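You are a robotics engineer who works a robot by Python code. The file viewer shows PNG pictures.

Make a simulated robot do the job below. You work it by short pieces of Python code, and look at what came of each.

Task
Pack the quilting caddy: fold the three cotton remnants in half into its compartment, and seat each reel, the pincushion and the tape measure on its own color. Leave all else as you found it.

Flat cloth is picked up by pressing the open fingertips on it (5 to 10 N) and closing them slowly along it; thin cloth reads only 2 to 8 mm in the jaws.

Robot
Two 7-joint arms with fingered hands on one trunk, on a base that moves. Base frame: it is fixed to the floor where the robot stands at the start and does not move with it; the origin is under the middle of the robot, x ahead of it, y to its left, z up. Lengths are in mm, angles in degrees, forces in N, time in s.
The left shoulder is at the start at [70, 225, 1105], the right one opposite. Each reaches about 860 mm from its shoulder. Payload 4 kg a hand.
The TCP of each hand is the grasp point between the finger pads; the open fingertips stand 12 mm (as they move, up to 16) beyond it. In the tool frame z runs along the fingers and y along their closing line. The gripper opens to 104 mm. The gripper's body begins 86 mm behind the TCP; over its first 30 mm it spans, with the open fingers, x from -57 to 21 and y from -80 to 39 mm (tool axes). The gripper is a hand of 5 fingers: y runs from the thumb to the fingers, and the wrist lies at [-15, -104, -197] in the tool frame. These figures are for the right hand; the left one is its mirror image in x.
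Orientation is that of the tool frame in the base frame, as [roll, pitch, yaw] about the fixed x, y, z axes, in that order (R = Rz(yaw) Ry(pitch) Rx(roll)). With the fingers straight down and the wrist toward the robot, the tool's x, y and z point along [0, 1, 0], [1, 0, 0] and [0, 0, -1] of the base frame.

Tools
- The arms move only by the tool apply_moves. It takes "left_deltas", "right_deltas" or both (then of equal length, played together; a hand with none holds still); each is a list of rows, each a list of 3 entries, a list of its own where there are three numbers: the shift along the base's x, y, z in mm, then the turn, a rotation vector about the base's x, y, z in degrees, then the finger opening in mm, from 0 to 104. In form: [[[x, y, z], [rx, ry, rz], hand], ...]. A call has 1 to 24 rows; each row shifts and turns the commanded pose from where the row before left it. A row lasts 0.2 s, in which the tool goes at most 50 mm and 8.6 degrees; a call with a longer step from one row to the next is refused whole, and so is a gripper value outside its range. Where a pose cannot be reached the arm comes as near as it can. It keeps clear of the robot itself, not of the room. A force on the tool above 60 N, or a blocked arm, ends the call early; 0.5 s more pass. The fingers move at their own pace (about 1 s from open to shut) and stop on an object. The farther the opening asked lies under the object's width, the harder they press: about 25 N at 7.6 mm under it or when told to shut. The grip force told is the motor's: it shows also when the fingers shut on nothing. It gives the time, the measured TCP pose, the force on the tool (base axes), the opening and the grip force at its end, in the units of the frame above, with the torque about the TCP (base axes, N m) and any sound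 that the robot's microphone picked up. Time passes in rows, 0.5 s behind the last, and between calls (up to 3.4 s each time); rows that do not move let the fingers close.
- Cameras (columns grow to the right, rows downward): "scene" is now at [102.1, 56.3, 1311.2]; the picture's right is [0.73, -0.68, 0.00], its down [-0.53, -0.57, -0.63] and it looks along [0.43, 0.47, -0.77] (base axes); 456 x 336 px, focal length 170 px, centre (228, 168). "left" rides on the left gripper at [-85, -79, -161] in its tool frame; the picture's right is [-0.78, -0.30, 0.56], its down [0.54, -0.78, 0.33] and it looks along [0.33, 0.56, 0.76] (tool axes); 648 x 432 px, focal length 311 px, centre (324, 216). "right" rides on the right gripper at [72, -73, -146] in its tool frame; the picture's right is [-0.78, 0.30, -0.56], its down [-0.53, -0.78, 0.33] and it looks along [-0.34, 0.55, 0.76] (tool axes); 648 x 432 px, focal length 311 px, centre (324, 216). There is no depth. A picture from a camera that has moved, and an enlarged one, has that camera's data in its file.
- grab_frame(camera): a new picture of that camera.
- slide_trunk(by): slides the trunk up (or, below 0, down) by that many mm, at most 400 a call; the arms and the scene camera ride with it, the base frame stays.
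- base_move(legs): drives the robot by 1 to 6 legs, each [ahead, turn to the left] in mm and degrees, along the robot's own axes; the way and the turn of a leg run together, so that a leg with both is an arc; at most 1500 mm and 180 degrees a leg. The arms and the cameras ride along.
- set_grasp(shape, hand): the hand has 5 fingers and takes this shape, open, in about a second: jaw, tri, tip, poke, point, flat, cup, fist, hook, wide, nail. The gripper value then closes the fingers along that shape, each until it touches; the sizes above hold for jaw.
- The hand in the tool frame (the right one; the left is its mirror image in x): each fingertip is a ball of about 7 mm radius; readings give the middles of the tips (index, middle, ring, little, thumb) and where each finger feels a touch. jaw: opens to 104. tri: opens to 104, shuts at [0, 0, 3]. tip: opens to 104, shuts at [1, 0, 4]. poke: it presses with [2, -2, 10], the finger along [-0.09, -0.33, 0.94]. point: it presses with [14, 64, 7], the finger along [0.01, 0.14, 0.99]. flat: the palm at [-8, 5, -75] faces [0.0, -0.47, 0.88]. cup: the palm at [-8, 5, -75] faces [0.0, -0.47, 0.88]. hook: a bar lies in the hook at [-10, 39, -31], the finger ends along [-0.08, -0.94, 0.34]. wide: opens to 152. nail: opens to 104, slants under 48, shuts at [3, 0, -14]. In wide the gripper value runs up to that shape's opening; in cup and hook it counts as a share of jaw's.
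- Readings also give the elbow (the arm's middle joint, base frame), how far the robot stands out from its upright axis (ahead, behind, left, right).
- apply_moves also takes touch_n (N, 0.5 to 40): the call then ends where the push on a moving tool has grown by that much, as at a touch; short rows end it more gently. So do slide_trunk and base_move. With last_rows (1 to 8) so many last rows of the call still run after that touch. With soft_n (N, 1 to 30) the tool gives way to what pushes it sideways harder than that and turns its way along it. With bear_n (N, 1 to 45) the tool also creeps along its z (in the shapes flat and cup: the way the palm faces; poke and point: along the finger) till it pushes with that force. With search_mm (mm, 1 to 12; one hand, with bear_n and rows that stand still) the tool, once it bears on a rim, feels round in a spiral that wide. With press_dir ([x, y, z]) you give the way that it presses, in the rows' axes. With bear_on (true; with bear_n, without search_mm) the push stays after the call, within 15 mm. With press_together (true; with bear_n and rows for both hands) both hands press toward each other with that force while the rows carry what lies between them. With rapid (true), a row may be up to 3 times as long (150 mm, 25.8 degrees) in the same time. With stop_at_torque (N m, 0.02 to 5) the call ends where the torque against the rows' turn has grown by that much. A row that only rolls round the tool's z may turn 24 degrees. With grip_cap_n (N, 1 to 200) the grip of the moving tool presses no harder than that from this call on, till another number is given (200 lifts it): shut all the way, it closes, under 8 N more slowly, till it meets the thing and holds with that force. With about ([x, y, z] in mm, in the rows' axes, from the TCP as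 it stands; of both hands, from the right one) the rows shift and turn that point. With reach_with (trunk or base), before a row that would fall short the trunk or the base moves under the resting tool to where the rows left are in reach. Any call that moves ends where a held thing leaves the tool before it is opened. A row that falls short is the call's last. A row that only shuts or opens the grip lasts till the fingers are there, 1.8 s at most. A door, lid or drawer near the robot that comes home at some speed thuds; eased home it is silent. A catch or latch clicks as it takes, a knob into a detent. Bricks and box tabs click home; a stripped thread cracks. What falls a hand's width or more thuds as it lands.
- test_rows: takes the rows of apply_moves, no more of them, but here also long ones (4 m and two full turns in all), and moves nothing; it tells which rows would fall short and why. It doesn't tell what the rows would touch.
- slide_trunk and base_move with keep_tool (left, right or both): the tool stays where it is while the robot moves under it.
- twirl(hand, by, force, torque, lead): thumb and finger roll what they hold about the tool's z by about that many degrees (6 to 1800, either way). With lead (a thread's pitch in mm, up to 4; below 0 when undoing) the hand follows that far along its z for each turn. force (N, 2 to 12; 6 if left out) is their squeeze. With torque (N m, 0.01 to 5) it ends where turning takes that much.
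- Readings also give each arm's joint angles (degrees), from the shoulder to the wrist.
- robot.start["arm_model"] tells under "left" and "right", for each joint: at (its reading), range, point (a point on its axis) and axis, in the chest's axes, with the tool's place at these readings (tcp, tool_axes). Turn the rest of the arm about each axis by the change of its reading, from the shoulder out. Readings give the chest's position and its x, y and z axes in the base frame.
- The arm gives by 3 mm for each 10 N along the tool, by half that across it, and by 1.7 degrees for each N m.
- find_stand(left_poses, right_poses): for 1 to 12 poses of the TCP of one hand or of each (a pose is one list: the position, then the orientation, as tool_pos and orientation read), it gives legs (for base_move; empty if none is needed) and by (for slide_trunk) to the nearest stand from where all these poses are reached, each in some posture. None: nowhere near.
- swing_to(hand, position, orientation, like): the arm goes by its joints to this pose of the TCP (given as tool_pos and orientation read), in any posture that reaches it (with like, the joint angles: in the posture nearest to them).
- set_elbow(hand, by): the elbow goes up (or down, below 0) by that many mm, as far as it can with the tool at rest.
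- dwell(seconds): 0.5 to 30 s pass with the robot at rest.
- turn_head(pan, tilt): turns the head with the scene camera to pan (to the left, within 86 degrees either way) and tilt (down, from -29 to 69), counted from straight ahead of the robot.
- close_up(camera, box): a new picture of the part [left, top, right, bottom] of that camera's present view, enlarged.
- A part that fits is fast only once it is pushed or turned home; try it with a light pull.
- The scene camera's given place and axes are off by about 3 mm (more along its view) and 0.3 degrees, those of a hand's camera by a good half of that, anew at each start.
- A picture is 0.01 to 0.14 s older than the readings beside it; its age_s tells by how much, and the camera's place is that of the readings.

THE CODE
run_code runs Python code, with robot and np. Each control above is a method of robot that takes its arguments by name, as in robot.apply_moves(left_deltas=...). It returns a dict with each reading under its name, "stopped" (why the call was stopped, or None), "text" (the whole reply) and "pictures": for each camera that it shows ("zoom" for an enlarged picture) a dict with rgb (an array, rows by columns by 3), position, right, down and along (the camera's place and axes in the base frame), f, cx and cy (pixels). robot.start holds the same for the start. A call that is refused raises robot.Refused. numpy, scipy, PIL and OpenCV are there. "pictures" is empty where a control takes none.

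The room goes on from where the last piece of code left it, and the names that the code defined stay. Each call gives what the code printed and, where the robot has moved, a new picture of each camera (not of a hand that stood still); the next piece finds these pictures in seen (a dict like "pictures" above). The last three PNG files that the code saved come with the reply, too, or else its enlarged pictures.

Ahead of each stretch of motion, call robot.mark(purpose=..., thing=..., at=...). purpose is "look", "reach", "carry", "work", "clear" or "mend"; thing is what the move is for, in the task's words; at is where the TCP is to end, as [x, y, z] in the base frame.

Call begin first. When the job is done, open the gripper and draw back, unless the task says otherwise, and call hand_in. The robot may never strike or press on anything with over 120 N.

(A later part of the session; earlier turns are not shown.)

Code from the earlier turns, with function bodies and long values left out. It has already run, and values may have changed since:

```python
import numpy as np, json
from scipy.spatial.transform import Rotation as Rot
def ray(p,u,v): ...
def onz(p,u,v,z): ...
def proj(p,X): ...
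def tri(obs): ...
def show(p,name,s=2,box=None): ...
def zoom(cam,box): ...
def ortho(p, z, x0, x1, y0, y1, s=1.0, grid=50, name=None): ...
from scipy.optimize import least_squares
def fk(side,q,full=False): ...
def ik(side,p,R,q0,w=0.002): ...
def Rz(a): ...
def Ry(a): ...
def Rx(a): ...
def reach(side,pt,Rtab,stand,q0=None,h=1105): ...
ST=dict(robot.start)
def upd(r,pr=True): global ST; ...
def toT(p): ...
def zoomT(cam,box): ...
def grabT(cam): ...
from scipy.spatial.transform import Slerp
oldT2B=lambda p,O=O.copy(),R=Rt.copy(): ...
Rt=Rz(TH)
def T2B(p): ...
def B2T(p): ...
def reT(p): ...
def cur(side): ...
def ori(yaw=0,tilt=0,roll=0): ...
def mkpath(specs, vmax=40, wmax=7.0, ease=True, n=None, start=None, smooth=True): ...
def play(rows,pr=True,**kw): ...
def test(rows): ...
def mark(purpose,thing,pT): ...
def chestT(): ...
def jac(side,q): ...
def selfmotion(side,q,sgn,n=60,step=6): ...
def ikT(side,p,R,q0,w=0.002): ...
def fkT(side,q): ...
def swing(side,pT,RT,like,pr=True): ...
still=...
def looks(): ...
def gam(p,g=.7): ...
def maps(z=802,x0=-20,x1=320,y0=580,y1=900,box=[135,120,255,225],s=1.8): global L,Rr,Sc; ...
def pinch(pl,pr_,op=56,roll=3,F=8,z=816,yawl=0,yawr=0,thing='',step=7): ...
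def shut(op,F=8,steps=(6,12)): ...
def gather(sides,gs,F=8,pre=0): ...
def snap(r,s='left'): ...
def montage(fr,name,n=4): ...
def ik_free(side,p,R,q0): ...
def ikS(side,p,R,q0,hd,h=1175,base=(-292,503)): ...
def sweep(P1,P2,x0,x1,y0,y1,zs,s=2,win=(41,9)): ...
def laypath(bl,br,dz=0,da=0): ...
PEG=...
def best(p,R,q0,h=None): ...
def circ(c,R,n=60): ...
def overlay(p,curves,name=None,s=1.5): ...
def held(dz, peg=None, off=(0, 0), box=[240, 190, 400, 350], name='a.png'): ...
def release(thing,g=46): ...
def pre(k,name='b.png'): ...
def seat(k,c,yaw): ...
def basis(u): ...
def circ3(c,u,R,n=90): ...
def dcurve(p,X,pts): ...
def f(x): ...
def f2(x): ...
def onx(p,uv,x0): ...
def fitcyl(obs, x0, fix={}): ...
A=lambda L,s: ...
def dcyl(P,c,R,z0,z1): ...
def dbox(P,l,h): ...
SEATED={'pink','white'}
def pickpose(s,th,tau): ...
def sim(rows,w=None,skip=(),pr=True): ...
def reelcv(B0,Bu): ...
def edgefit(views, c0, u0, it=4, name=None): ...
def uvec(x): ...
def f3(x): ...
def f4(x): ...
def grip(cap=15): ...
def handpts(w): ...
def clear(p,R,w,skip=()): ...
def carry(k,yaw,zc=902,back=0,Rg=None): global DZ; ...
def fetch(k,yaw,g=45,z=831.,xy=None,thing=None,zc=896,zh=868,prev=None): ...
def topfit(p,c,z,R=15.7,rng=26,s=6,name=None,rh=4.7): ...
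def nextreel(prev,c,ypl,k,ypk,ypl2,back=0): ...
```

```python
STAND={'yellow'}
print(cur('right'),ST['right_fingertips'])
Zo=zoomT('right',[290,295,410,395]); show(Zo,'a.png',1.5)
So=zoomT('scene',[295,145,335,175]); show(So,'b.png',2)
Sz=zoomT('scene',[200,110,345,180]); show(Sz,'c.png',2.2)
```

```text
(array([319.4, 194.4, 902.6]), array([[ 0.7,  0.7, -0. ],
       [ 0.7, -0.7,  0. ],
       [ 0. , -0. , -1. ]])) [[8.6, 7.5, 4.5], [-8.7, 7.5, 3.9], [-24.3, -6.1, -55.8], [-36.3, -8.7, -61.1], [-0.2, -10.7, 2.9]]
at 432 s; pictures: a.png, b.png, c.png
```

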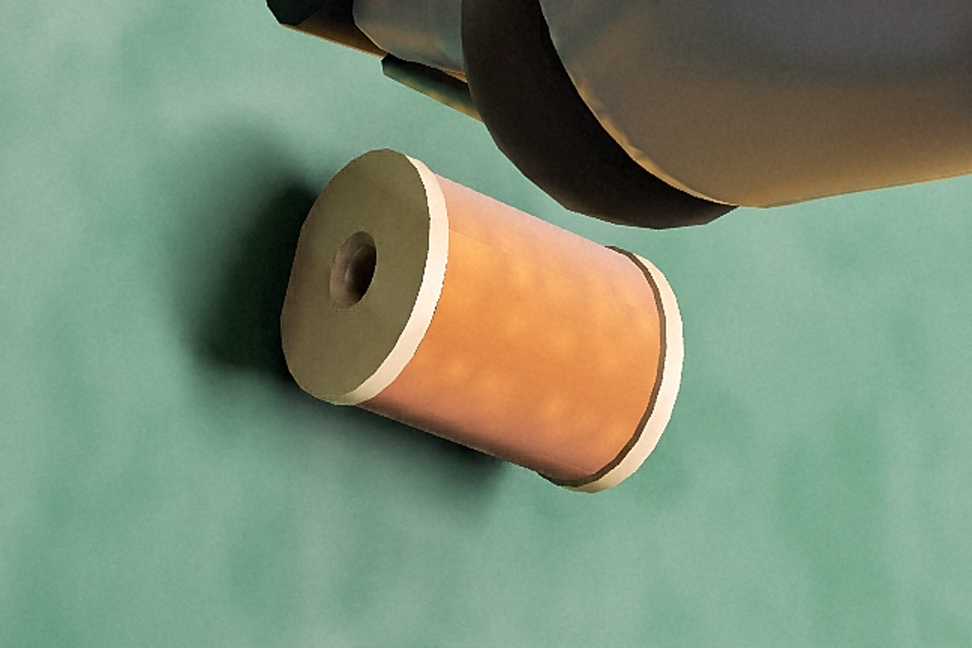

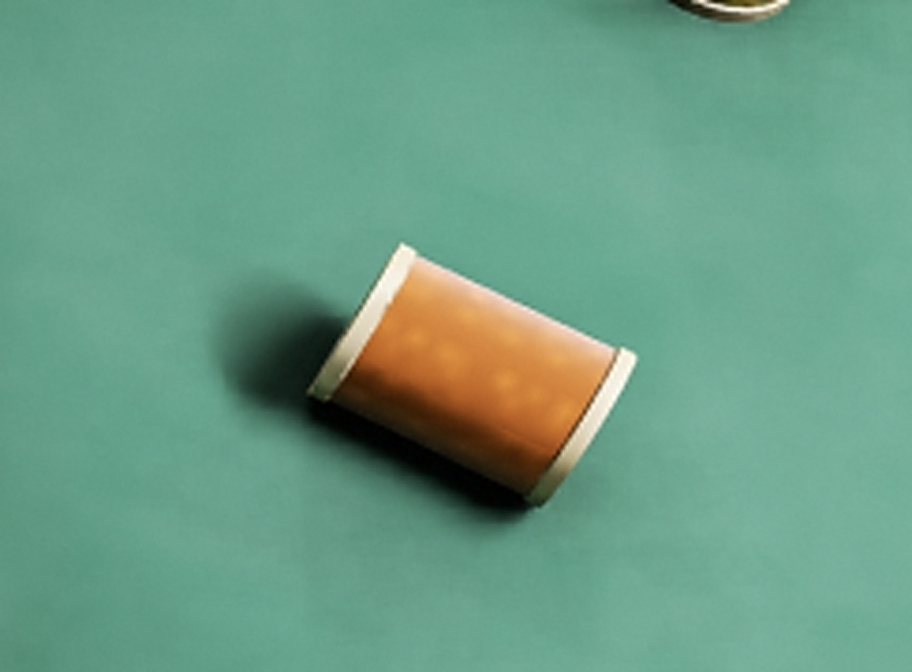

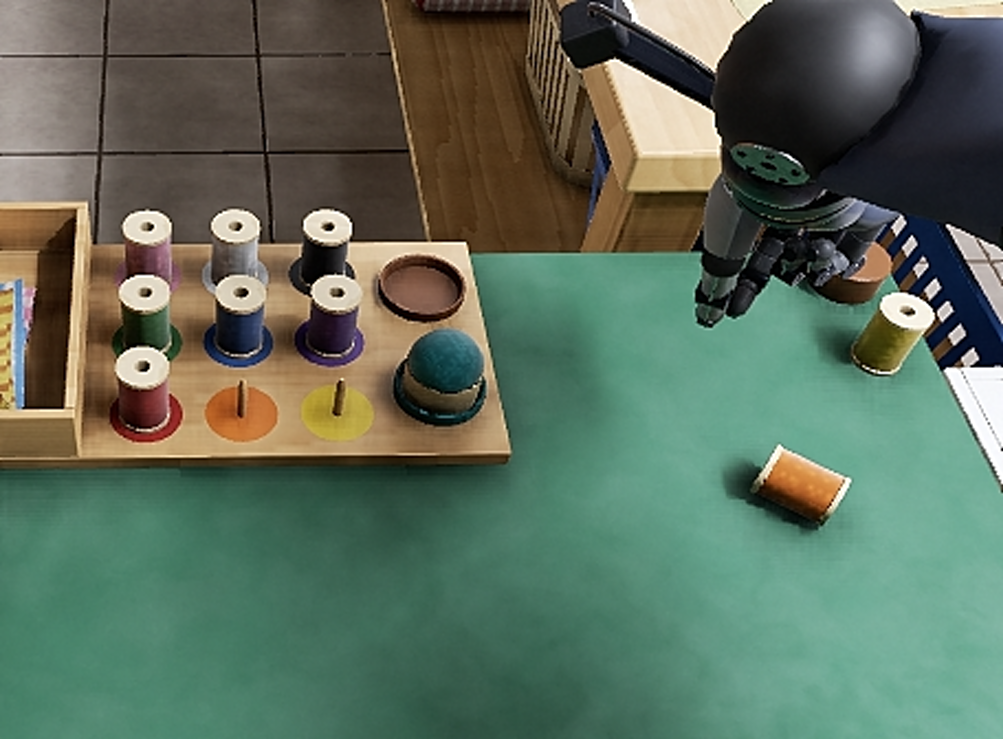

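```python
hH=A([(385,149),(412,165),(430,215),(424,275),(395,345),(360,390),(330,404),(298,385),(281,330),(292,260),(325,195),(360,158)],1.5)
fH=A([(640,257),(670,290),(684,345),(672,410),(635,468),(595,492)],1.5)
hS=A([(403,244),(355,322),(308,393)],2); fS=A([(637,358),(615,415),(578,470),(540,506)],2)
def f5(x,useS=1):
    c=np.array([x[0],x[1],816.]); u=np.array([np.cos(x[2]),np.sin(x[2]),0]); Ah=circ3(c,u,16,900); Bf=circ3(c+44*u,u,16,900)
    return np.r_[dcurve(Zo,Ah,hH),dcurve(Zo,Bf,fH),useS*dcurve(So,Ah,hS),useS*dcurve(So,Bf,fS)]
x0=np.r_[onz(Zo,352/1.5,268/1.5,816)[:2],np.radians(-128)]
for us in (0,1):
    s=least_squares(f5,x0,x_scale=[1,1,.02],args=(us,)); x=s.x; print(x[:2],np.degrees(x[2]),np.abs(s.fun).max())
az=x[2]; el=0; B0=np.array([x[0],x[1],816.]); Bu=np.array([np.cos(az),np.sin(az),0])
overlay(Zo,reelcv(B0,Bu),'a.png'); overlay(So,reelcv(B0,Bu),'b.png',2)
qa=np.array(ST['right_joint angles'])
for th in (45,50,55,60):
    for tau in (0,-6):
        p_,R_=pickpose(20,th,tau); q,e,m=best(p_,R_,qa); print('pick',th,tau,p_,'e%.0f m%.0f'%(e,m),np.round(q).astype(int).tolist(),clear(p_,R_,44)[:3])
    for y_ in (-30,-45,-55):
        Rp=ori(y_,0,th); pp=np.r_[PEG['orange'],810+44-20]-3.7*Rp[:,2]; q,e,m=best(pp,Rp,qa)
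        print('   place',y_,'e%.0f m%.0f'%(e,m),clear(pp,Rp,40,('p_orange',))[:3])
```

```text
[265.4 154. ] -126.96390854676216 4.532070644096338
[264.9 153.4] -126.49241136184095 9.352510373969013
pick 45 0 [254.6 139.5 818.6] e0 m17 [85, 31, -120, 80, -129, 98, -100] [(0.9, 'idx', 'table'), (5.9, 'cam', 'pin'), (8.0, 'thumb', 'table')]
pick 45 -6 [254.8 139.3 818.6] e0 m20 [85, 31, -119, 78, -125, 95, -106] [(-2.1, 'idx', 'table'), (9.0, 'cam', 'pin'), (10.6, 'mid', 'table')]
   place -30 e13 m0 [(-4.3, 'ring', 'p_yellow'), (4.1, 'lit', 'p_yellow'), (8.9, 'mid', 'board')]
   place -45 e0 m1 [(4.6, 'mid', 'p_yellow'), (5.0, 'ring', 'p_yellow'), (8.9, 'mid', 'board')]
   place -55 e0 m6 [(-0.8, 'mid', 'p_yellow'), (8.9, 'mid', 'board'), (14.0, 'ring', 'p_yellow')]
pick 50 0 [254.5 139.3 818.8] e0 m20 [86, 34, -119, 84, -130, 95, -97] [(1.5, 'idx', 'table'), (8.0, 'thumb', 'table'), (13.1, 'mid', 'table')]
pick 50 -6 [254.7 139.1 818.8] e0 m22 [86, 34, -118, 81, -125, 93, -103] [(-1.5, 'idx', 'table'), (10.0, 'mid', 'table'), (11.1, 'thumb', 'table')]
   place -30 e27 m0 [(-6.4, 'ring', 'p_yellow'), (4.1, 'lit', 'p_yellow'), (8.4, 'mid', 'board')]
   place -45 e0 m0 [(1.8, 'mid', 'p_yellow'), (4.8, 'ring', 'p_yellow'), (8.4, 'mid', 'board')]
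   place -55 e0 m4 [(-3.3, 'mid', 'p_yellow'), (8.4, 'mid', 'board'), (14.2, 'ring', 'p_yellow')]
pick 55 0 [254.3 139.1 819. ] e0 m23 [86, 37, -118, 87, -130, 92, -94] [(2.1, 'idx', 'table'), (8.1, 'thumb', 'table'), (12.4, 'mid', 'table')]
pick 55 -6 [254.6 138.9 819. ] e0 m25 [86, 37, -117, 84, -125, 90, -101] [(-0.9, 'idx', 'table'), (9.4, 'mid', 'table'), (11.1, 'thumb', 'table')]
   place -30 e16 m0 [(-8.2, 'ring', 'p_yellow'), (3.6, 'lit', 'p_yellow'), (6.1, 'lit', 'board')]
   place -45 e8 m0 [(-1.0, 'mid', 'p_yellow'), (4.9, 'ring', 'p_yellow'), (6.1, 'lit', 'board')]
   place -55 e0 m0 [(-5.7, 'mid', 'p_yellow'), (8.0, 'mid', 'board'), (9.5, 'lit', 'board')]
pick 60 0 [254.1 138.9 819.2] e0 m26 [87, 40, -117, 90, -131, 89, -92] [(2.7, 'idx', 'table'), (8.1, 'thumb', 'table'), (11.7, 'mid', 'table')]
pick 60 -6 [254.4 138.7 819.2] e0 m28 [87, 41, -115, 87, -126, 87, -99] [(-0.3, 'idx', 'table'), (8.7, 'mid', 'table'), (11.1, 'thumb', 'table')]
   place -30 e3 m0 [(-8.2, 'ring', 'p_yellow'), (0.4, 'lit', 'board'), (2.7, 'lit', 'p_yellow')]
   place -45 e19 m0 [(-3.9, 'mid', 'p_yellow'), (0.4, 'lit', 'board'), (5.0, 'ring', 'p_yellow')]
   place -55 e0 m0 [(-8.0, 'mid', 'p_yellow'), (4.6, 'lit', 'board'), (7.6, 'mid', 'board')]
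at 432 s; pictures: a.png, b.png
```

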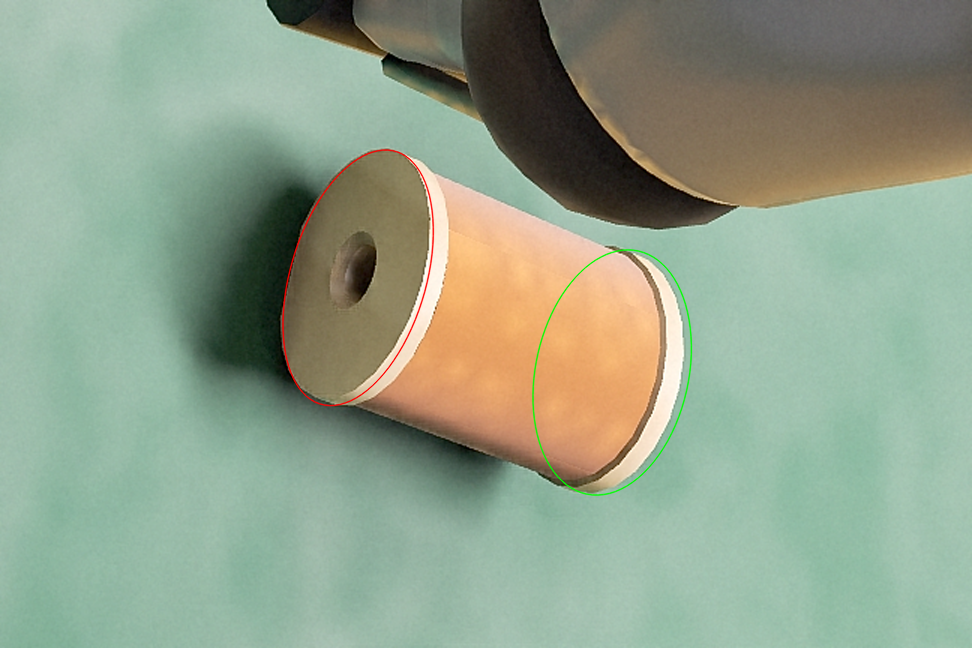

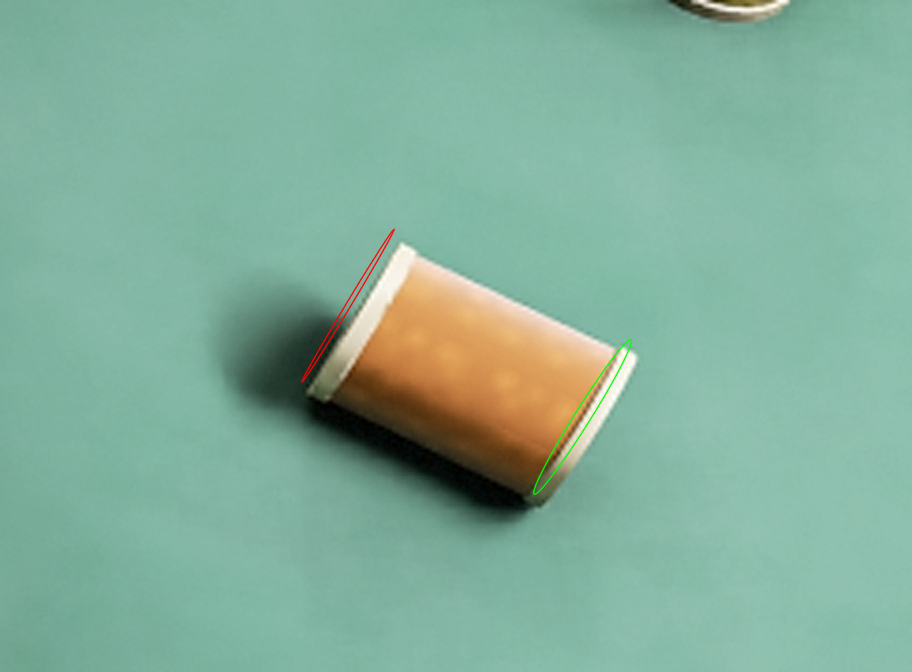

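```python
B0=np.array([264,153.3,816.]); az=np.radians(-127); Bu=np.array([np.cos(az),np.sin(az),0])
for th in (38,44):
  for y_ in (-40,-45,-50,-60,-70,-80,-90,-100):
    Rp=ori(y_,0,th); pp=np.r_[PEG['orange'],810+44-18]-3.7*Rp[:,2]
    s_=''
    for h_ in (1100,1175,1250):
        q,e,m=best(pp,Rp,qa,h_); s_+=' h%d e%.0f m%.0f'%(h_,e,m)
        if h_==1175: s_+=str(np.round(q).astype(int).tolist())
    print(th,y_,s_,clear(pp,Rp,38,('p_orange',))[:2],clear(pp+[0,0,8],Rp,38,('p_orange',))[:1])
for th in (38,42,46):
    for s_ in (16,19):
        p_,R_=pickpose(s_,th,4); q,e,m=best(p_,R_,qa); print('pick',th,s_,p_,'e%.0f m%.0f'%(e,m),clear(p_,R_,44)[:3])
```

```text
38 -40  h1100 e0 m16 h1175 e0 m6[85, 22, -119, 100, -158, 66, -19] h1250 e0 m0 [(5.2, 'ring', 'p_yellow'), (11.7, 'mid', 'board')] [(11.9, 'ring', 'p_yellow')]
38 -45  h1100 e0 m18 h1175 e0 m7[83, 20, -116, 99, -157, 72, -18] h1250 e0 m3 [(8.1, 'ring', 'p_yellow'), (9.4, 'mid', 'p_yellow')] [(13.9, 'ring', 'p_yellow')]
38 -50  h1100 e0 m21 h1175 e0 m9[83, 18, -115, 98, -155, 77, -15] h1250 e0 m7 [(6.5, 'mid', 'p_yellow'), (11.6, 'ring', 'p_yellow')] [(11.7, 'mid', 'p_yellow')]
38 -60  h1100 e0 m27 h1175 e0 m16[84, 13, -117, 94, -148, 84, -7] h1250 e0 m13 [(2.9, 'mid', 'p_yellow'), (11.7, 'mid', 'board')] [(8.2, 'mid', 'p_yellow')]
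38 -70  h1100 e0 m25 h1175 e0 m22[83, 8, -116, 89, -142, 90, -2] h1250 e0 m19 [(3.5, 'mid', 'p_yellow'), (11.7, 'mid', 'board')] [(7.6, 'mid', 'p_yellow')]
38 -80  h1100 e0 m21 h1175 e0 m19[82, 3, -115, 82, -136, 96, 3] h1250 e0 m22 [(7.9, 'mid', 'p_yellow'), (8.5, 'thumb', 'p_red')] [(8.6, 'thumb', 'p_red')]
38 -90  h1100 e0 m12 h1175 e0 m14[80, -1, -113, 74, -132, 101, 6] h1250 e0 m18 [(4.6, 'thumb', 'p_red'), (11.7, 'mid', 'board')] [(4.8, 'thumb', 'p_red')]
38 -100  h1100 e0 m8 h1175 e0 m14[83, -8, -118, 65, -120, 101, 11] h1250 e0 m13 [(0.9, 'thumb', 'p_red'), (11.7, 'mid', 'board')] [(2.3, 'thumb', 'p_red')]
44 -40  h1100 e0 m8 h1175 e0 m0[89, 20, -127, 101, -164, 64, -5] h1250 e4 m0 [(2.0, 'ring', 'p_yellow'), (9.7, 'mid', 'p_yellow')] [(7.7, 'ring', 'p_yellow')]
44 -45  h1100 e0 m11 h1175 e0 m2[86, 20, -123, 100, -162, 70, -6] h1250 e0 m0 [(5.8, 'ring', 'p_yellow'), (6.3, 'mid', 'p_yellow')] [(10.4, 'ring', 'p_yellow')]
44 -50  h1100 e0 m13 h1175 e0 m4[84, 18, -121, 99, -160, 75, -5] h1250 e0 m0 [(3.4, 'mid', 'p_yellow'), (10.0, 'ring', 'p_yellow')] [(9.3, 'mid', 'p_yellow')]
44 -60  h1100 e0 m22 h1175 e0 m8[81, 14, -116, 96, -156, 85, -2] h1250 e0 m7 [(0.6, 'mid', 'p_yellow'), (11.0, 'mid', 'board')] [(6.3, 'mid', 'p_yellow')]
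44 -70  h1100 e0 m25 h1175 e0 m12[79, 10, -113, 91, -152, 93, 1] h1250 e0 m14 [(2.7, 'mid', 'p_yellow'), (11.0, 'mid', 'board')] [(6.4, 'mid', 'p_yellow')]
44 -80  h1100 e0 m19 h1175 e0 m17[79, 4, -114, 84, -144, 98, 7] h1250 e0 m21 [(8.0, 'mid', 'p_yellow'), (9.2, 'thumb', 'p_red')] [(9.2, 'thumb', 'p_red')]
44 -90  h1100 e0 m11 h1175 e0 m12[78, -1, -113, 76, -138, 103, 10] h1250 e0 m17 [(5.0, 'thumb', 'p_red'), (11.0, 'mid', 'board')] [(5.0, 'thumb', 'p_red')]
44 -100  h1100 e0 m11 h1175 e0 m8[76, -6, -110, 66, -135, 107, 13] h1250 e0 m12 [(1.2, 'thumb', 'p_red'), (11.0, 'mid', 'board')] [(2.2, 'thumb', 'p_red')]
pick 38 16 [256.  142.9 818.3] e0 m13 [(-11.0, 'cam', 'pin'), (-8.0, 'cam', 'tealcup'), (-7.0, 'cam', 'board')]
pick 38 19 [254.2 140.6 818.3] e0 m13 [(-8.4, 'cam', 'pin'), (-7.0, 'cam', 'board'), (-6.1, 'cam', 'tealcup')]
pick 42 16 [255.9 142.8 818.5] e0 m14 [(-4.8, 'cam', 'pin'), (2.2, 'cam', 'tealcup'), (2.7, 'idx', 'table')]
pick 42 19 [254.1 140.4 818.5] e0 m14 [(-2.3, 'cam', 'pin'), (2.7, 'idx', 'table'), (3.8, 'cam', 'tealcup')]
pick 46 16 [255.8 142.7 818.7] e0 m16 [(3.0, 'cam', 'pin'), (3.1, 'idx', 'table'), (6.0, 'thumb', 'table')]
pick 46 19 [254.  140.3 818.7] e0 m17 [(3.1, 'idx', 'table'), (5.3, 'cam', 'pin'), (6.0, 'thumb', 'table')]
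at 432 s; pictures: none, as the robot has not moved
```

```python
pB,RB=pickpose(19,48,4); pB=pB+[0,0,0.8]-0.5*RB[:,1]
p,R=cur('right'); S=Slerp([0,1],Rot.from_matrix([R,RB]))
rows=mkpath({'right':[((275,158,885),S(.8).as_matrix(),46),(pB+[0,0,38],RB,46),(pB,RB,46)]},vmax=16,wmax=6)
tt=test(rows); m=sim(rows,pr=False); print(len(rows['right_deltas']),tt[:100],m,clear(pB,RB,46))
if tt.startswith('every') and m>1:
    mark('mend','orange reel',pB)
    r=play(rows); print(r['right_fingertips'],r.get('right_touch'))
    Zk=zoomT('right',[230,190,410,360]); overlay(Zk,reelcv(B0,Bu),'a.png')
    So=zoomT('scene',[290,140,335,175]); overlay(So,reelcv(B0,Bu),'b.png',2)
```

```text
12 every row is in reach
right fingertips at the last pose, as now bent (base frame): [[538.0, 373.0, 8 4.1 [(4.1, 'idx', 'table'), (6.7, 'thumb', 'table'), (10.3, 'cam', 'pin'), (16.1, 'mid', 'table')]
t 435.2 stop None base [-78.5, 609.9, 11.5] chest z 1175.2
  left T [295.3 849.5 945.2] ori [178.1, 6.3, 102.1] F [-1.4, -0.6, -2.5] w 48.6 g 0.0 elbT [ -90.5 1029.3 1141. ] q [72.2, 70.2, -74.8, 101.7, 65.7, -54.2, 39.4]
  right T [254.1 141.4 819.5] ori [174.6, 42.1, 61.6] F [0.1, 0.3, 0.8] w 44.3 g 0.1 elbT [  57.4  109.3 1129. ] q [82.5, 33.0, -116.5, 83.4, -134.5, 99.8, -95.6]
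  >> right joints allow a turn about the tool's z of: [70.0, -70.0] | stops so far: 1, the hardest at 80 N
[[9.4, 29.9, 4.4], [-8.5, 29.8, 4.4], [-24.3, -7.3, -55.2], [-36.3, -8.7, -61.1], [-0.5, -31.1, 2.7]] None
at 435 s; pictures: scene, right, a.png, b.png
```

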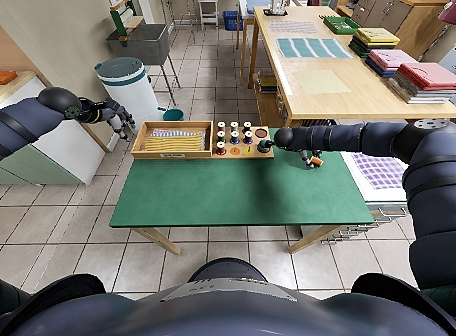

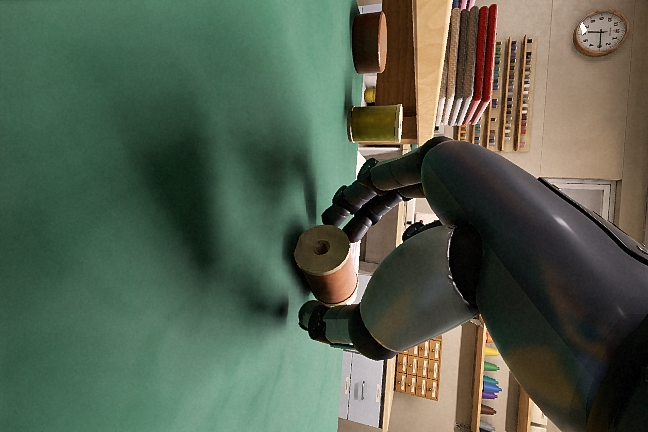

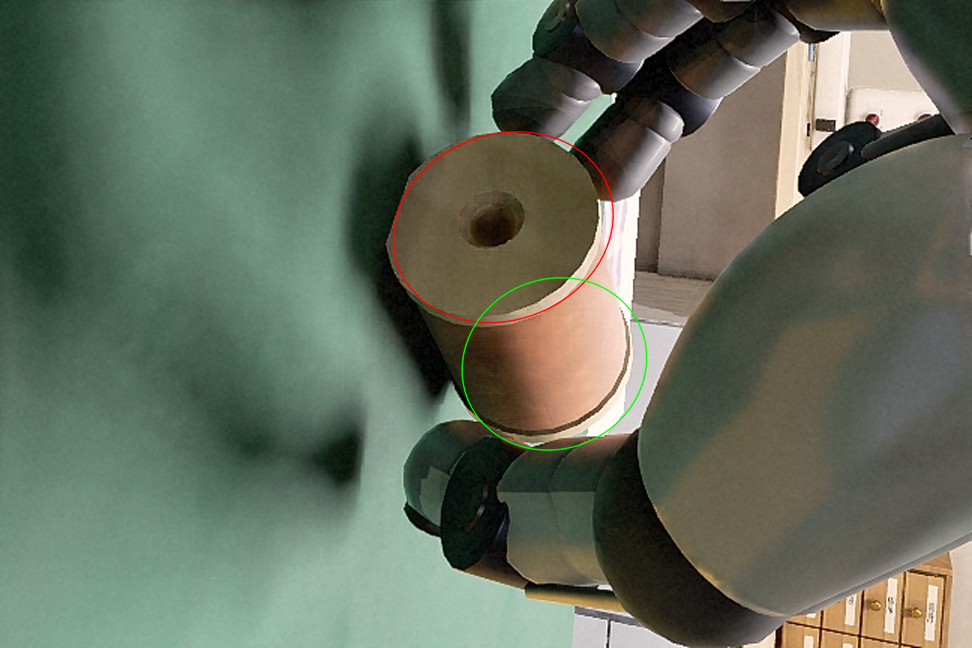

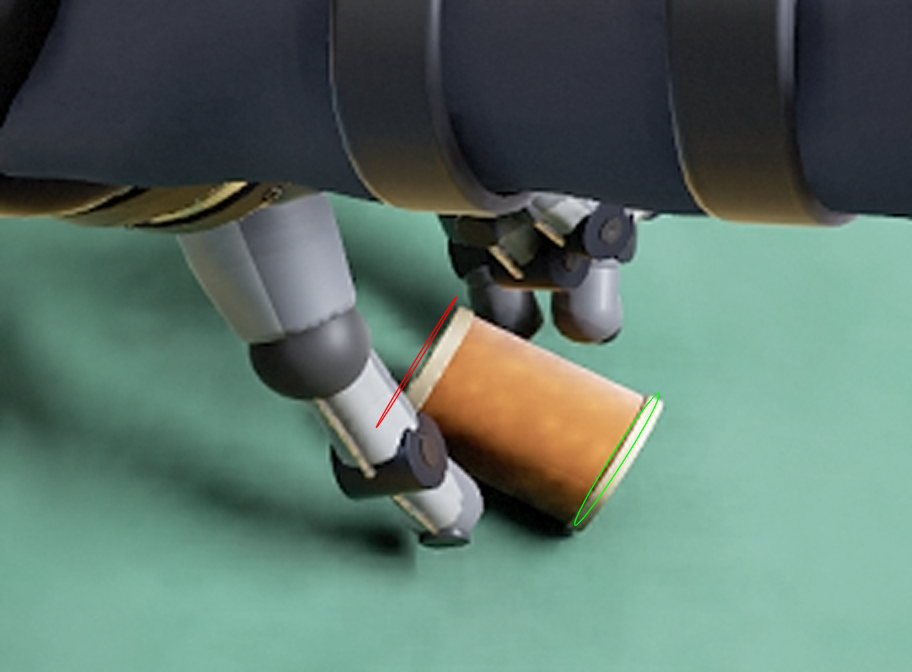

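```python
d=Rt@np.array([-.4,-.5,-1.6])
r=play({'right_deltas':[[[float(v) for v in d],[0,0,0],46]]+still(1,46)+still(1,0)+still(3,0)},grip_cap_n=7); print(r['right_fingertips'])
Zk2=zoomT('right',[230,190,410,360]); overlay(Zk2,[],'a.png')
So=zoomT('scene',[290,140,335,175]); overlay(So,[],'b.png',2);
```

```text
t 437.5 stop None base [-78.5, 609.9, 11.5] chest z 1175.2
  left T [295.1 849.3 945.3] ori [178.1, 6.3, 102.1] F [-0.7, 0.4, -1.4] w 48.6 g 0.0 elbT [ -90.5 1029.4 1140. ] q [72.2, 70.2, -74.8, 101.7, 65.7, -54.2, 39.4]
  right T [253.7 141.5 817.8] ori [174.6, 42.0, 61.6] F [0.2, 0.3, 0.1] w 25.9 g 7.5 elbT [  57.6  110.3 1128. ] q [82.3, 32.9, -116.5, 83.4, -134.6, 99.7, -95.4]
  >> left_mean force: [-0.73, 0.35, -1.84] | right_mean force: [0.71, 0.44, 0.28] | right_touch: [[6.8, 14.7, 1.3], [-9.4, 13.2, 4.2], -, -, [0.4, -14.8, 1.9]] | right joints allow a turn about the tool's z of: [70.0, -70.0] | stops so far: 1, the hardest at 80 N
[[9.1, 18.4, 3.8], [-8.4, 19.8, 4.3], [-25.4, -6.0, -63.9], [-35.9, -7.4, -69.6], [0.0, -21.5, 3.2]]
at 438 s; pictures: scene, right, a.png, b.png
```

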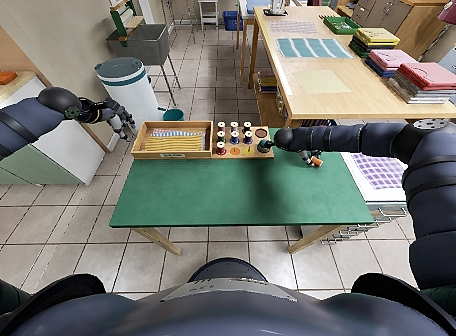

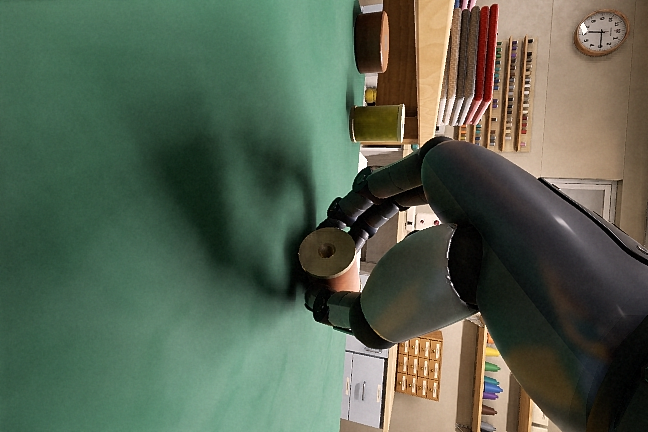

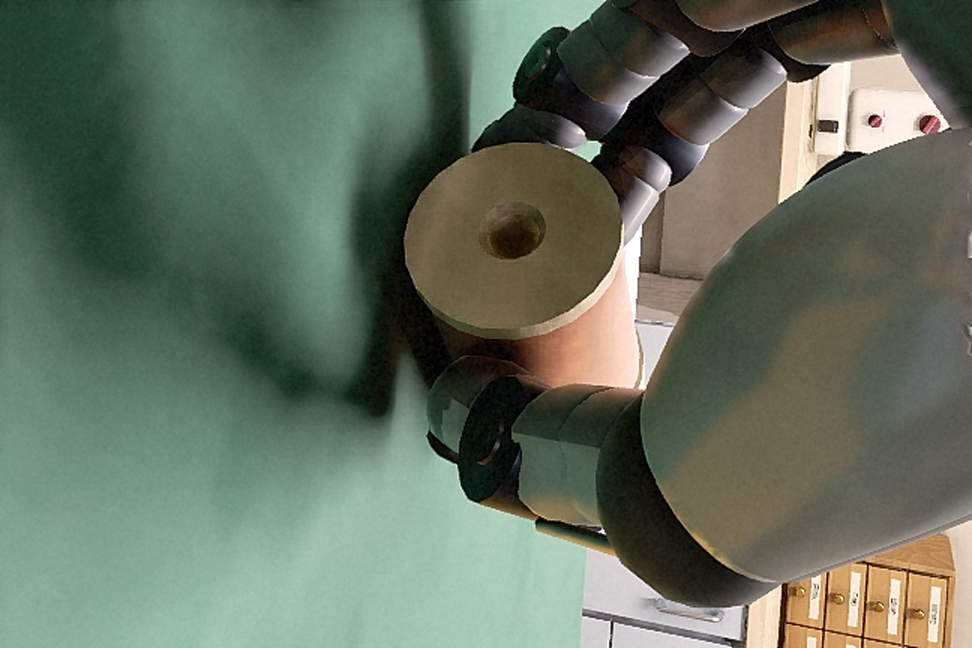

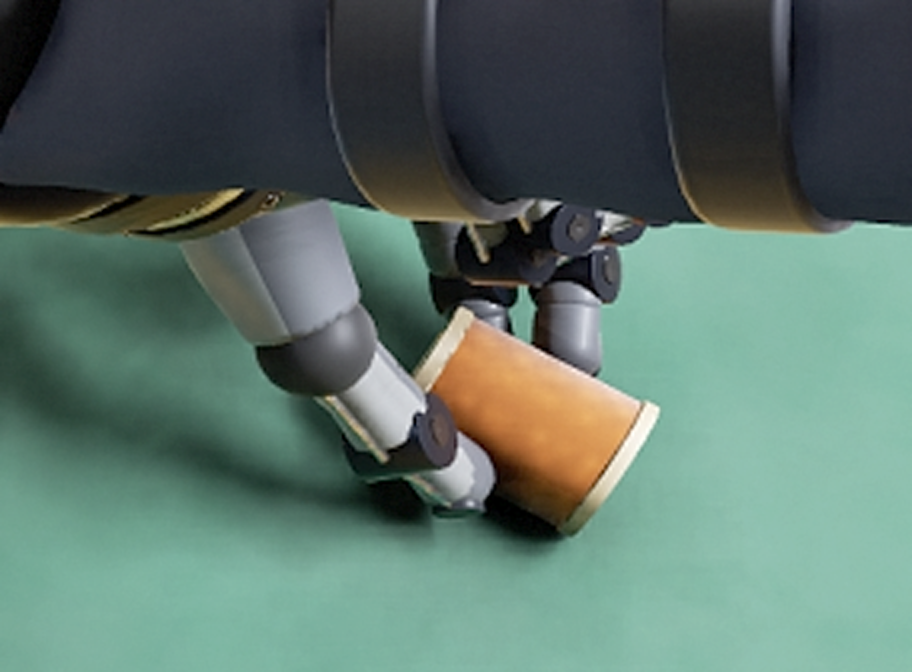

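```python
headP=A([(404,245),(418,197),(460,157),(520,142),(575,153),(610,185),(623,230),(608,272),(570,311),(510,330),(450,320),(414,285)],1.5)
footP=A([(640,342),(643,370),(641,385)],1.5)
def f3(x):
    u=uvec(x); return np.r_[dcurve(Zk2,circ3(x[:3],u,15.8,900),headP),dcurve(Zk2,circ3(x[:3]+43.5*u,u,15.8,900),footP)]
s=least_squares(f3,np.r_[B0,az,-.02],x_scale=[1,1,1,.02,.02]); x=s.x; u=uvec(x)
p,R=cur('right'); print(x[:3],np.degrees(x[3:]),np.abs(s.fun).max())
hT=R.T@(x[:3]-p); uT=R.T@u; print('tool head',hT,'axis',np.round(uT,3).tolist(),'theta',np.degrees(np.arccos(uT[2])))
overlay(Zk2,reelcv(x[:3],u),'a.png'); overlay(So,reelcv(x[:3],u),'b.png',2)
pg=np.array(PEG['orange'],float)
R1=ori(-80,0,np.degrees(np.arctan2(-uT[0],uT[2]))); v=R1@uT; Rg=Rot.from_rotvec(np.cross(v,[0,0,-1.])).as_matrix()@R1
fT=hT+43.5*uT; pH=np.r_[pg,850]-Rg@fT; print(pH,Rg@uT,clear(pH-[0,0,40],Rg,38,('p_orange',)))
S=Slerp([0,1],Rot.from_matrix([R,Rg]))
rows=mkpath({'right':[(p+[-2,0,22],None,None),((235,200,862),S(.3).as_matrix(),None),((228,340,878),S(.75).as_matrix(),None),((275,440,890),Rg,None),((pH[0],pH[1],pH[2]+8),Rg,None),(pH,Rg,None)]},vmax=24,wmax=5)
tt=test(rows); print(len(rows['right_deltas']),tt[:300]); m=sim(rows,26,skip=('p_orange',)); print(m)
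```

```text
[262.5 152.8 815.7] [-127.2   -2.3] 0.9731696948175781
tool head [12.   0.  -8.1] axis [-0.715, -0.006, 0.7] theta 45.610916899615674
[310.9 465.5 879.3] [-0.  0. -1.] [(8.1, 'mid', 'p_yellow'), (9.3, 'thumb', 'p_red'), (11.7, 'mid', 'board'), (13.4, 'idx', 'p_yellow')]
24 every row is in reach
right fingertips at the last pose, as now bent (base frame): [[534.0, 686.0, 883.0], [522.0, 681.0, 870.0], [457.0, 682.0, 906.0], [447.0, 679.0, 902.0], [512.0, 720.0, 877.0]]
([253.0, 141.0, 832.0], (15.6, 'idx', 'table'))
([250.0, 142.0, 844.0], (28.2, 'idx', 'table'))
([247.0, 148.0, 850.0], (34.8, 'idx', 'table'))
([244.0, 158.0, 854.0], (39.8, 'idx', 'table'))
([240.0, 170.0, 857.0], (42.5, 'thumb', 'table'))
([238.0, 184.0, 859.0], (44.5, 'thumb', 'table'))
([235.0, 197.0, 861.0], (46.5, 'thumb', 'table'))
([234.0, 209.0, 864.0], (48.7, 'thumb', 'table'))
([233.0, 223.0, 866.0], (50.7, 'thumb', 'table'))
([232.0, 238.0, 868.0], (52.5, 'thumb', 'table'))
([231.0, 253.0, 869.0], (54.2, 'thumb', 'table'))
([230.0, 270.0, 871.0], (55.9, 'thumb', 'table'))
([229.0, 287.0, 873.0], (57.7, 'thumb', 'table'))
([228.0, 304.0, 874.0], (59.6, 'thumb', 'table'))
([228.0, 322.0, 876.0], (61.8, 'thumb', 'table'))
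([228.0, 340.0, 878.0], (64.2, 'thumb', 'table'))
([231.0, 360.0, 881.0], (66.6, 'mid', 'table'))
([239.0, 383.0, 884.0], (68.6, 'idx', 'pin'))
([251.0, 405.0, 887.0], (60.7, 'idx', 'p_yellow'))
([264.0, 426.0, 889.0], (52.1, 'mid', 'p_yellow'))
([278.0, 443.0, 890.0], (44.4, 'mid', 'p_yellow'))
([302.0, 460.0, 889.0], (37.2, 'thumb', 'p_red'))
([311.0, 465.0, 887.0], (31.2, 'thumb', 'p_red'))
([311.0, 465.0, 879.0], (25.2, 'thumb', 'p_red'))
15.6
at 438 s; pictures: scene, a.png, b.png
```

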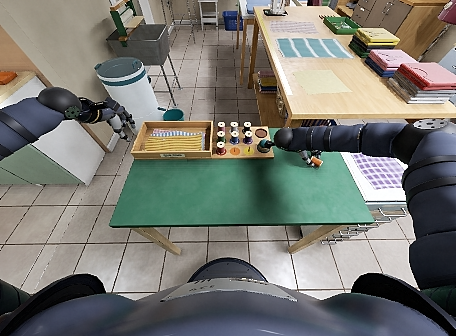

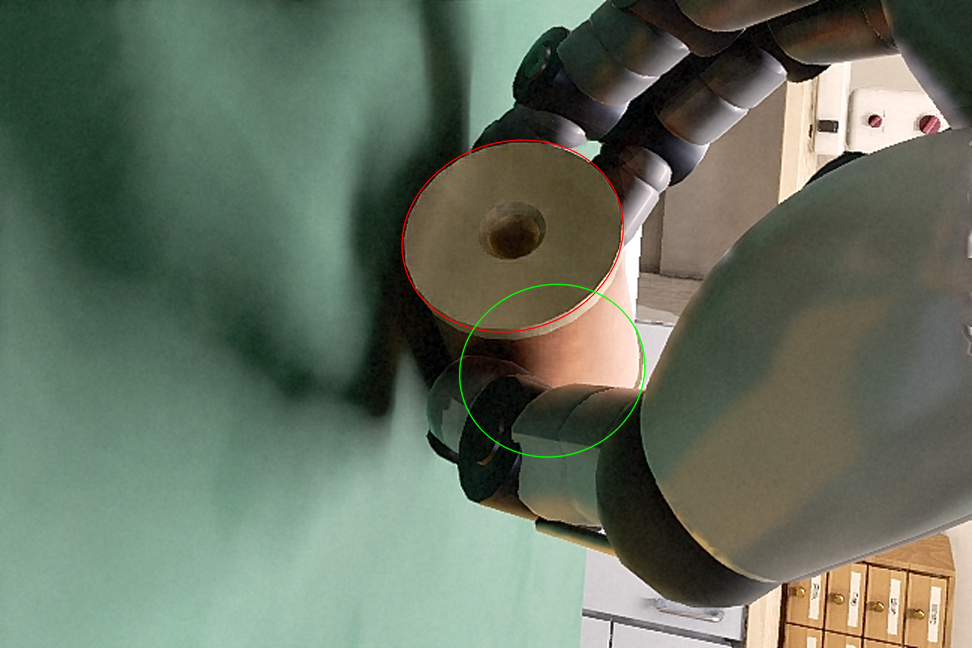

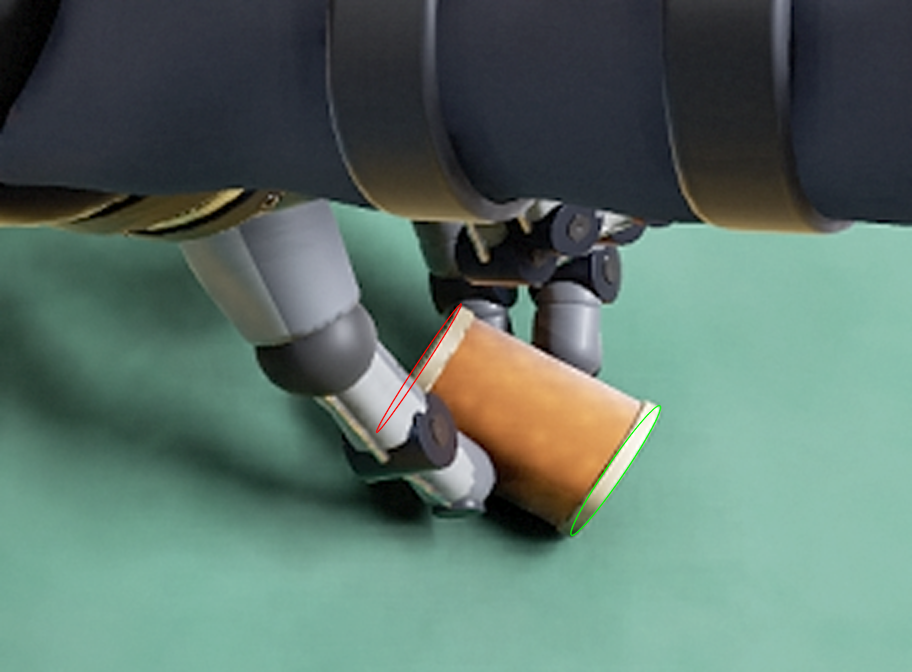

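```python
rows=mkpath({'right':[(p+[0,0,20],None,None),((252,200,856),S(.3).as_matrix(),None),((255,330,872),S(.75).as_matrix(),None),((290,440,888),Rg,None),((pH[0],pH[1],pH[2]+6),Rg,None),(pH,Rg,None)]},vmax=26,wmax=5.5)
tt=test(rows); m=sim(rows,26,skip=('p_orange',),pr=False); print(len(rows['right_deltas']),tt[:40],m)
if tt.startswith('every') and m>5:
    mark('mend','orange reel',pH-[0,0,40])
    r=play(rows); print(r['right_fingertips'])
    p,R=cur('right'); cv=reelcv(p+R@hT,R@uT)+[(np.array([[*pg,810],[*pg,842]]),(0,255,255))]+[(circ([*PEG[k_],810],23),(0,255,255)) for k_ in ('orange','yellow','red','blue')]
    Zk3=zoomT('right',[200,170,420,380]); overlay(Zk3,cv,'a.png')
    Sz2=zoomT('scene',[215,122,260,162]); overlay(Sz2,cv,'b.png',2)
```

```text
22 every row is in reach
right fingertips a 16.4
t 442.5 stop None base [-78.5, 609.9, 11.5] chest z 1175.1
  left T [295.2 849.5 945.2] ori [178.1, 6.3, 102.1] F [0.1, -1.2, -1.2] w 48.6 g 0.1 elbT [ -90.5 1029.4 1140. ] q [72.2, 70.2, -74.7, 101.7, 65.7, -54.2, 39.4]
  right T [310.1 465.4 878.7] ori [179.4, -45.6, 22.3] F [-0.2, 2.3, 0.1] w 25.6 g 4.7 elbT [ 104.8  266.9 1142. ] q [85.8, 4.3, -115.7, 89.2, -139.2, 99.7, 9.5]
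  >> right_touch: [[6.4, 14.9, 2.2], [-8.2, 13.6, 4.3], -, -, [-1.3, -13.8, 3.3]] | right joints allow a turn about the tool's z of: [240.0, -60.0] | stops so far: 1, the hardest at 80 N
[[9.1, 18.4, 3.8], [-7.6, 20.9, 3.4], [-24.8, -4.6, -64.0], [-36.1, -5.9, -69.2], [0.0, -21.5, 3.2]]
at 442 s; pictures: scene, right, a.png, b.png
```

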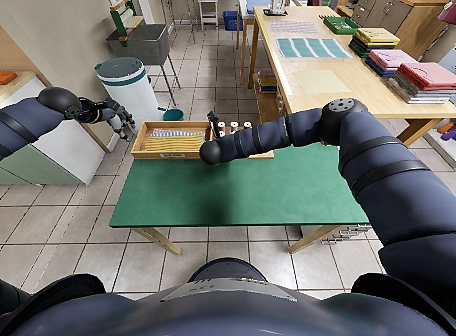

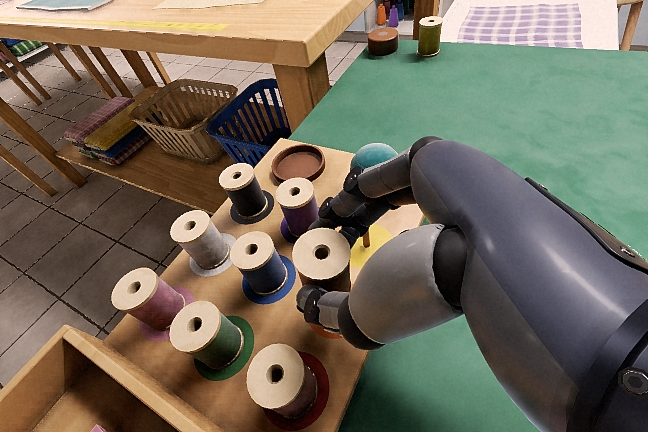

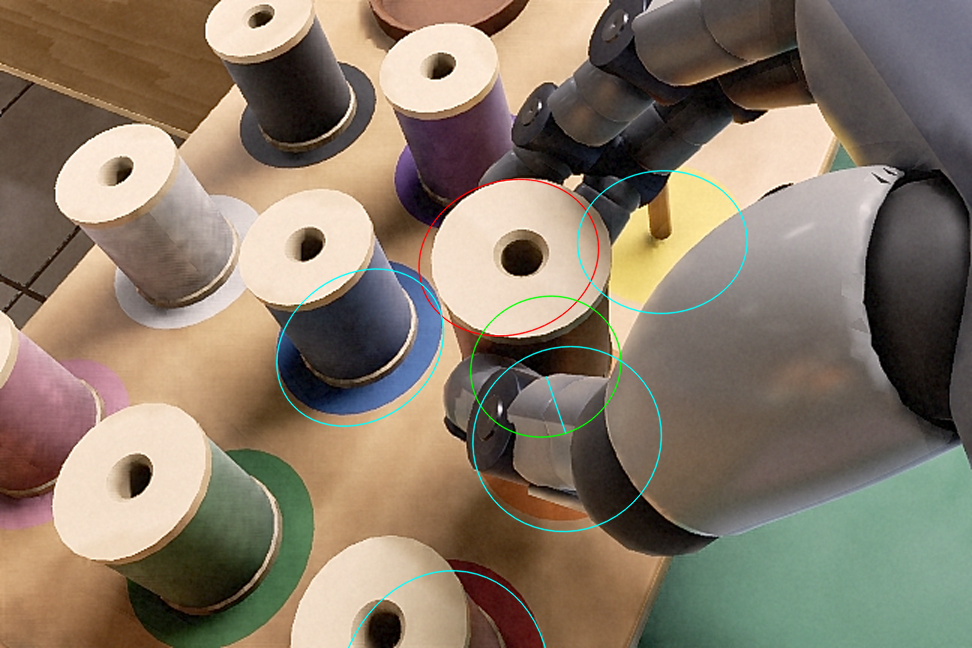

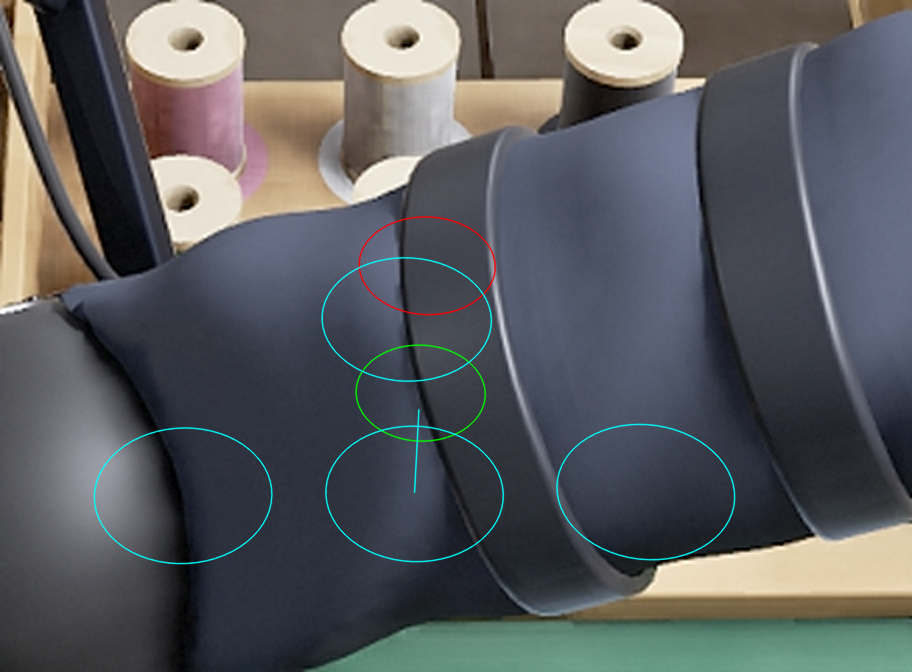

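```python
Zk5=zoomT('right',[270,215,380,345]); overlay(Zk5,[],'a.png',2)
Lc=grabT('left'); print(proj(Lc,np.array([[*pg,870.]])),Lc['position']); show(Lc,'b.png',1.2)
for k_ in ('blue','green','red','purple','white'):
    cc,s2,_=topfit(Zk3,PEG[k_],853.5,rng=22); print(k_,cc-PEG[k_],round(s2,2))
```

```text
[[983.3 -37.6]] [ 211.9  786.1 1110.8]
blue [ 2.6 -3.2] 0.93
green [ 4.2 -2.2] 0.94
red [ 2.8 -1.6] 0.77
purple [ 1.4 -4.2] 0.98
white [ 3.4 -2.6] 0.95
at 442 s; pictures: a.png, b.png
```

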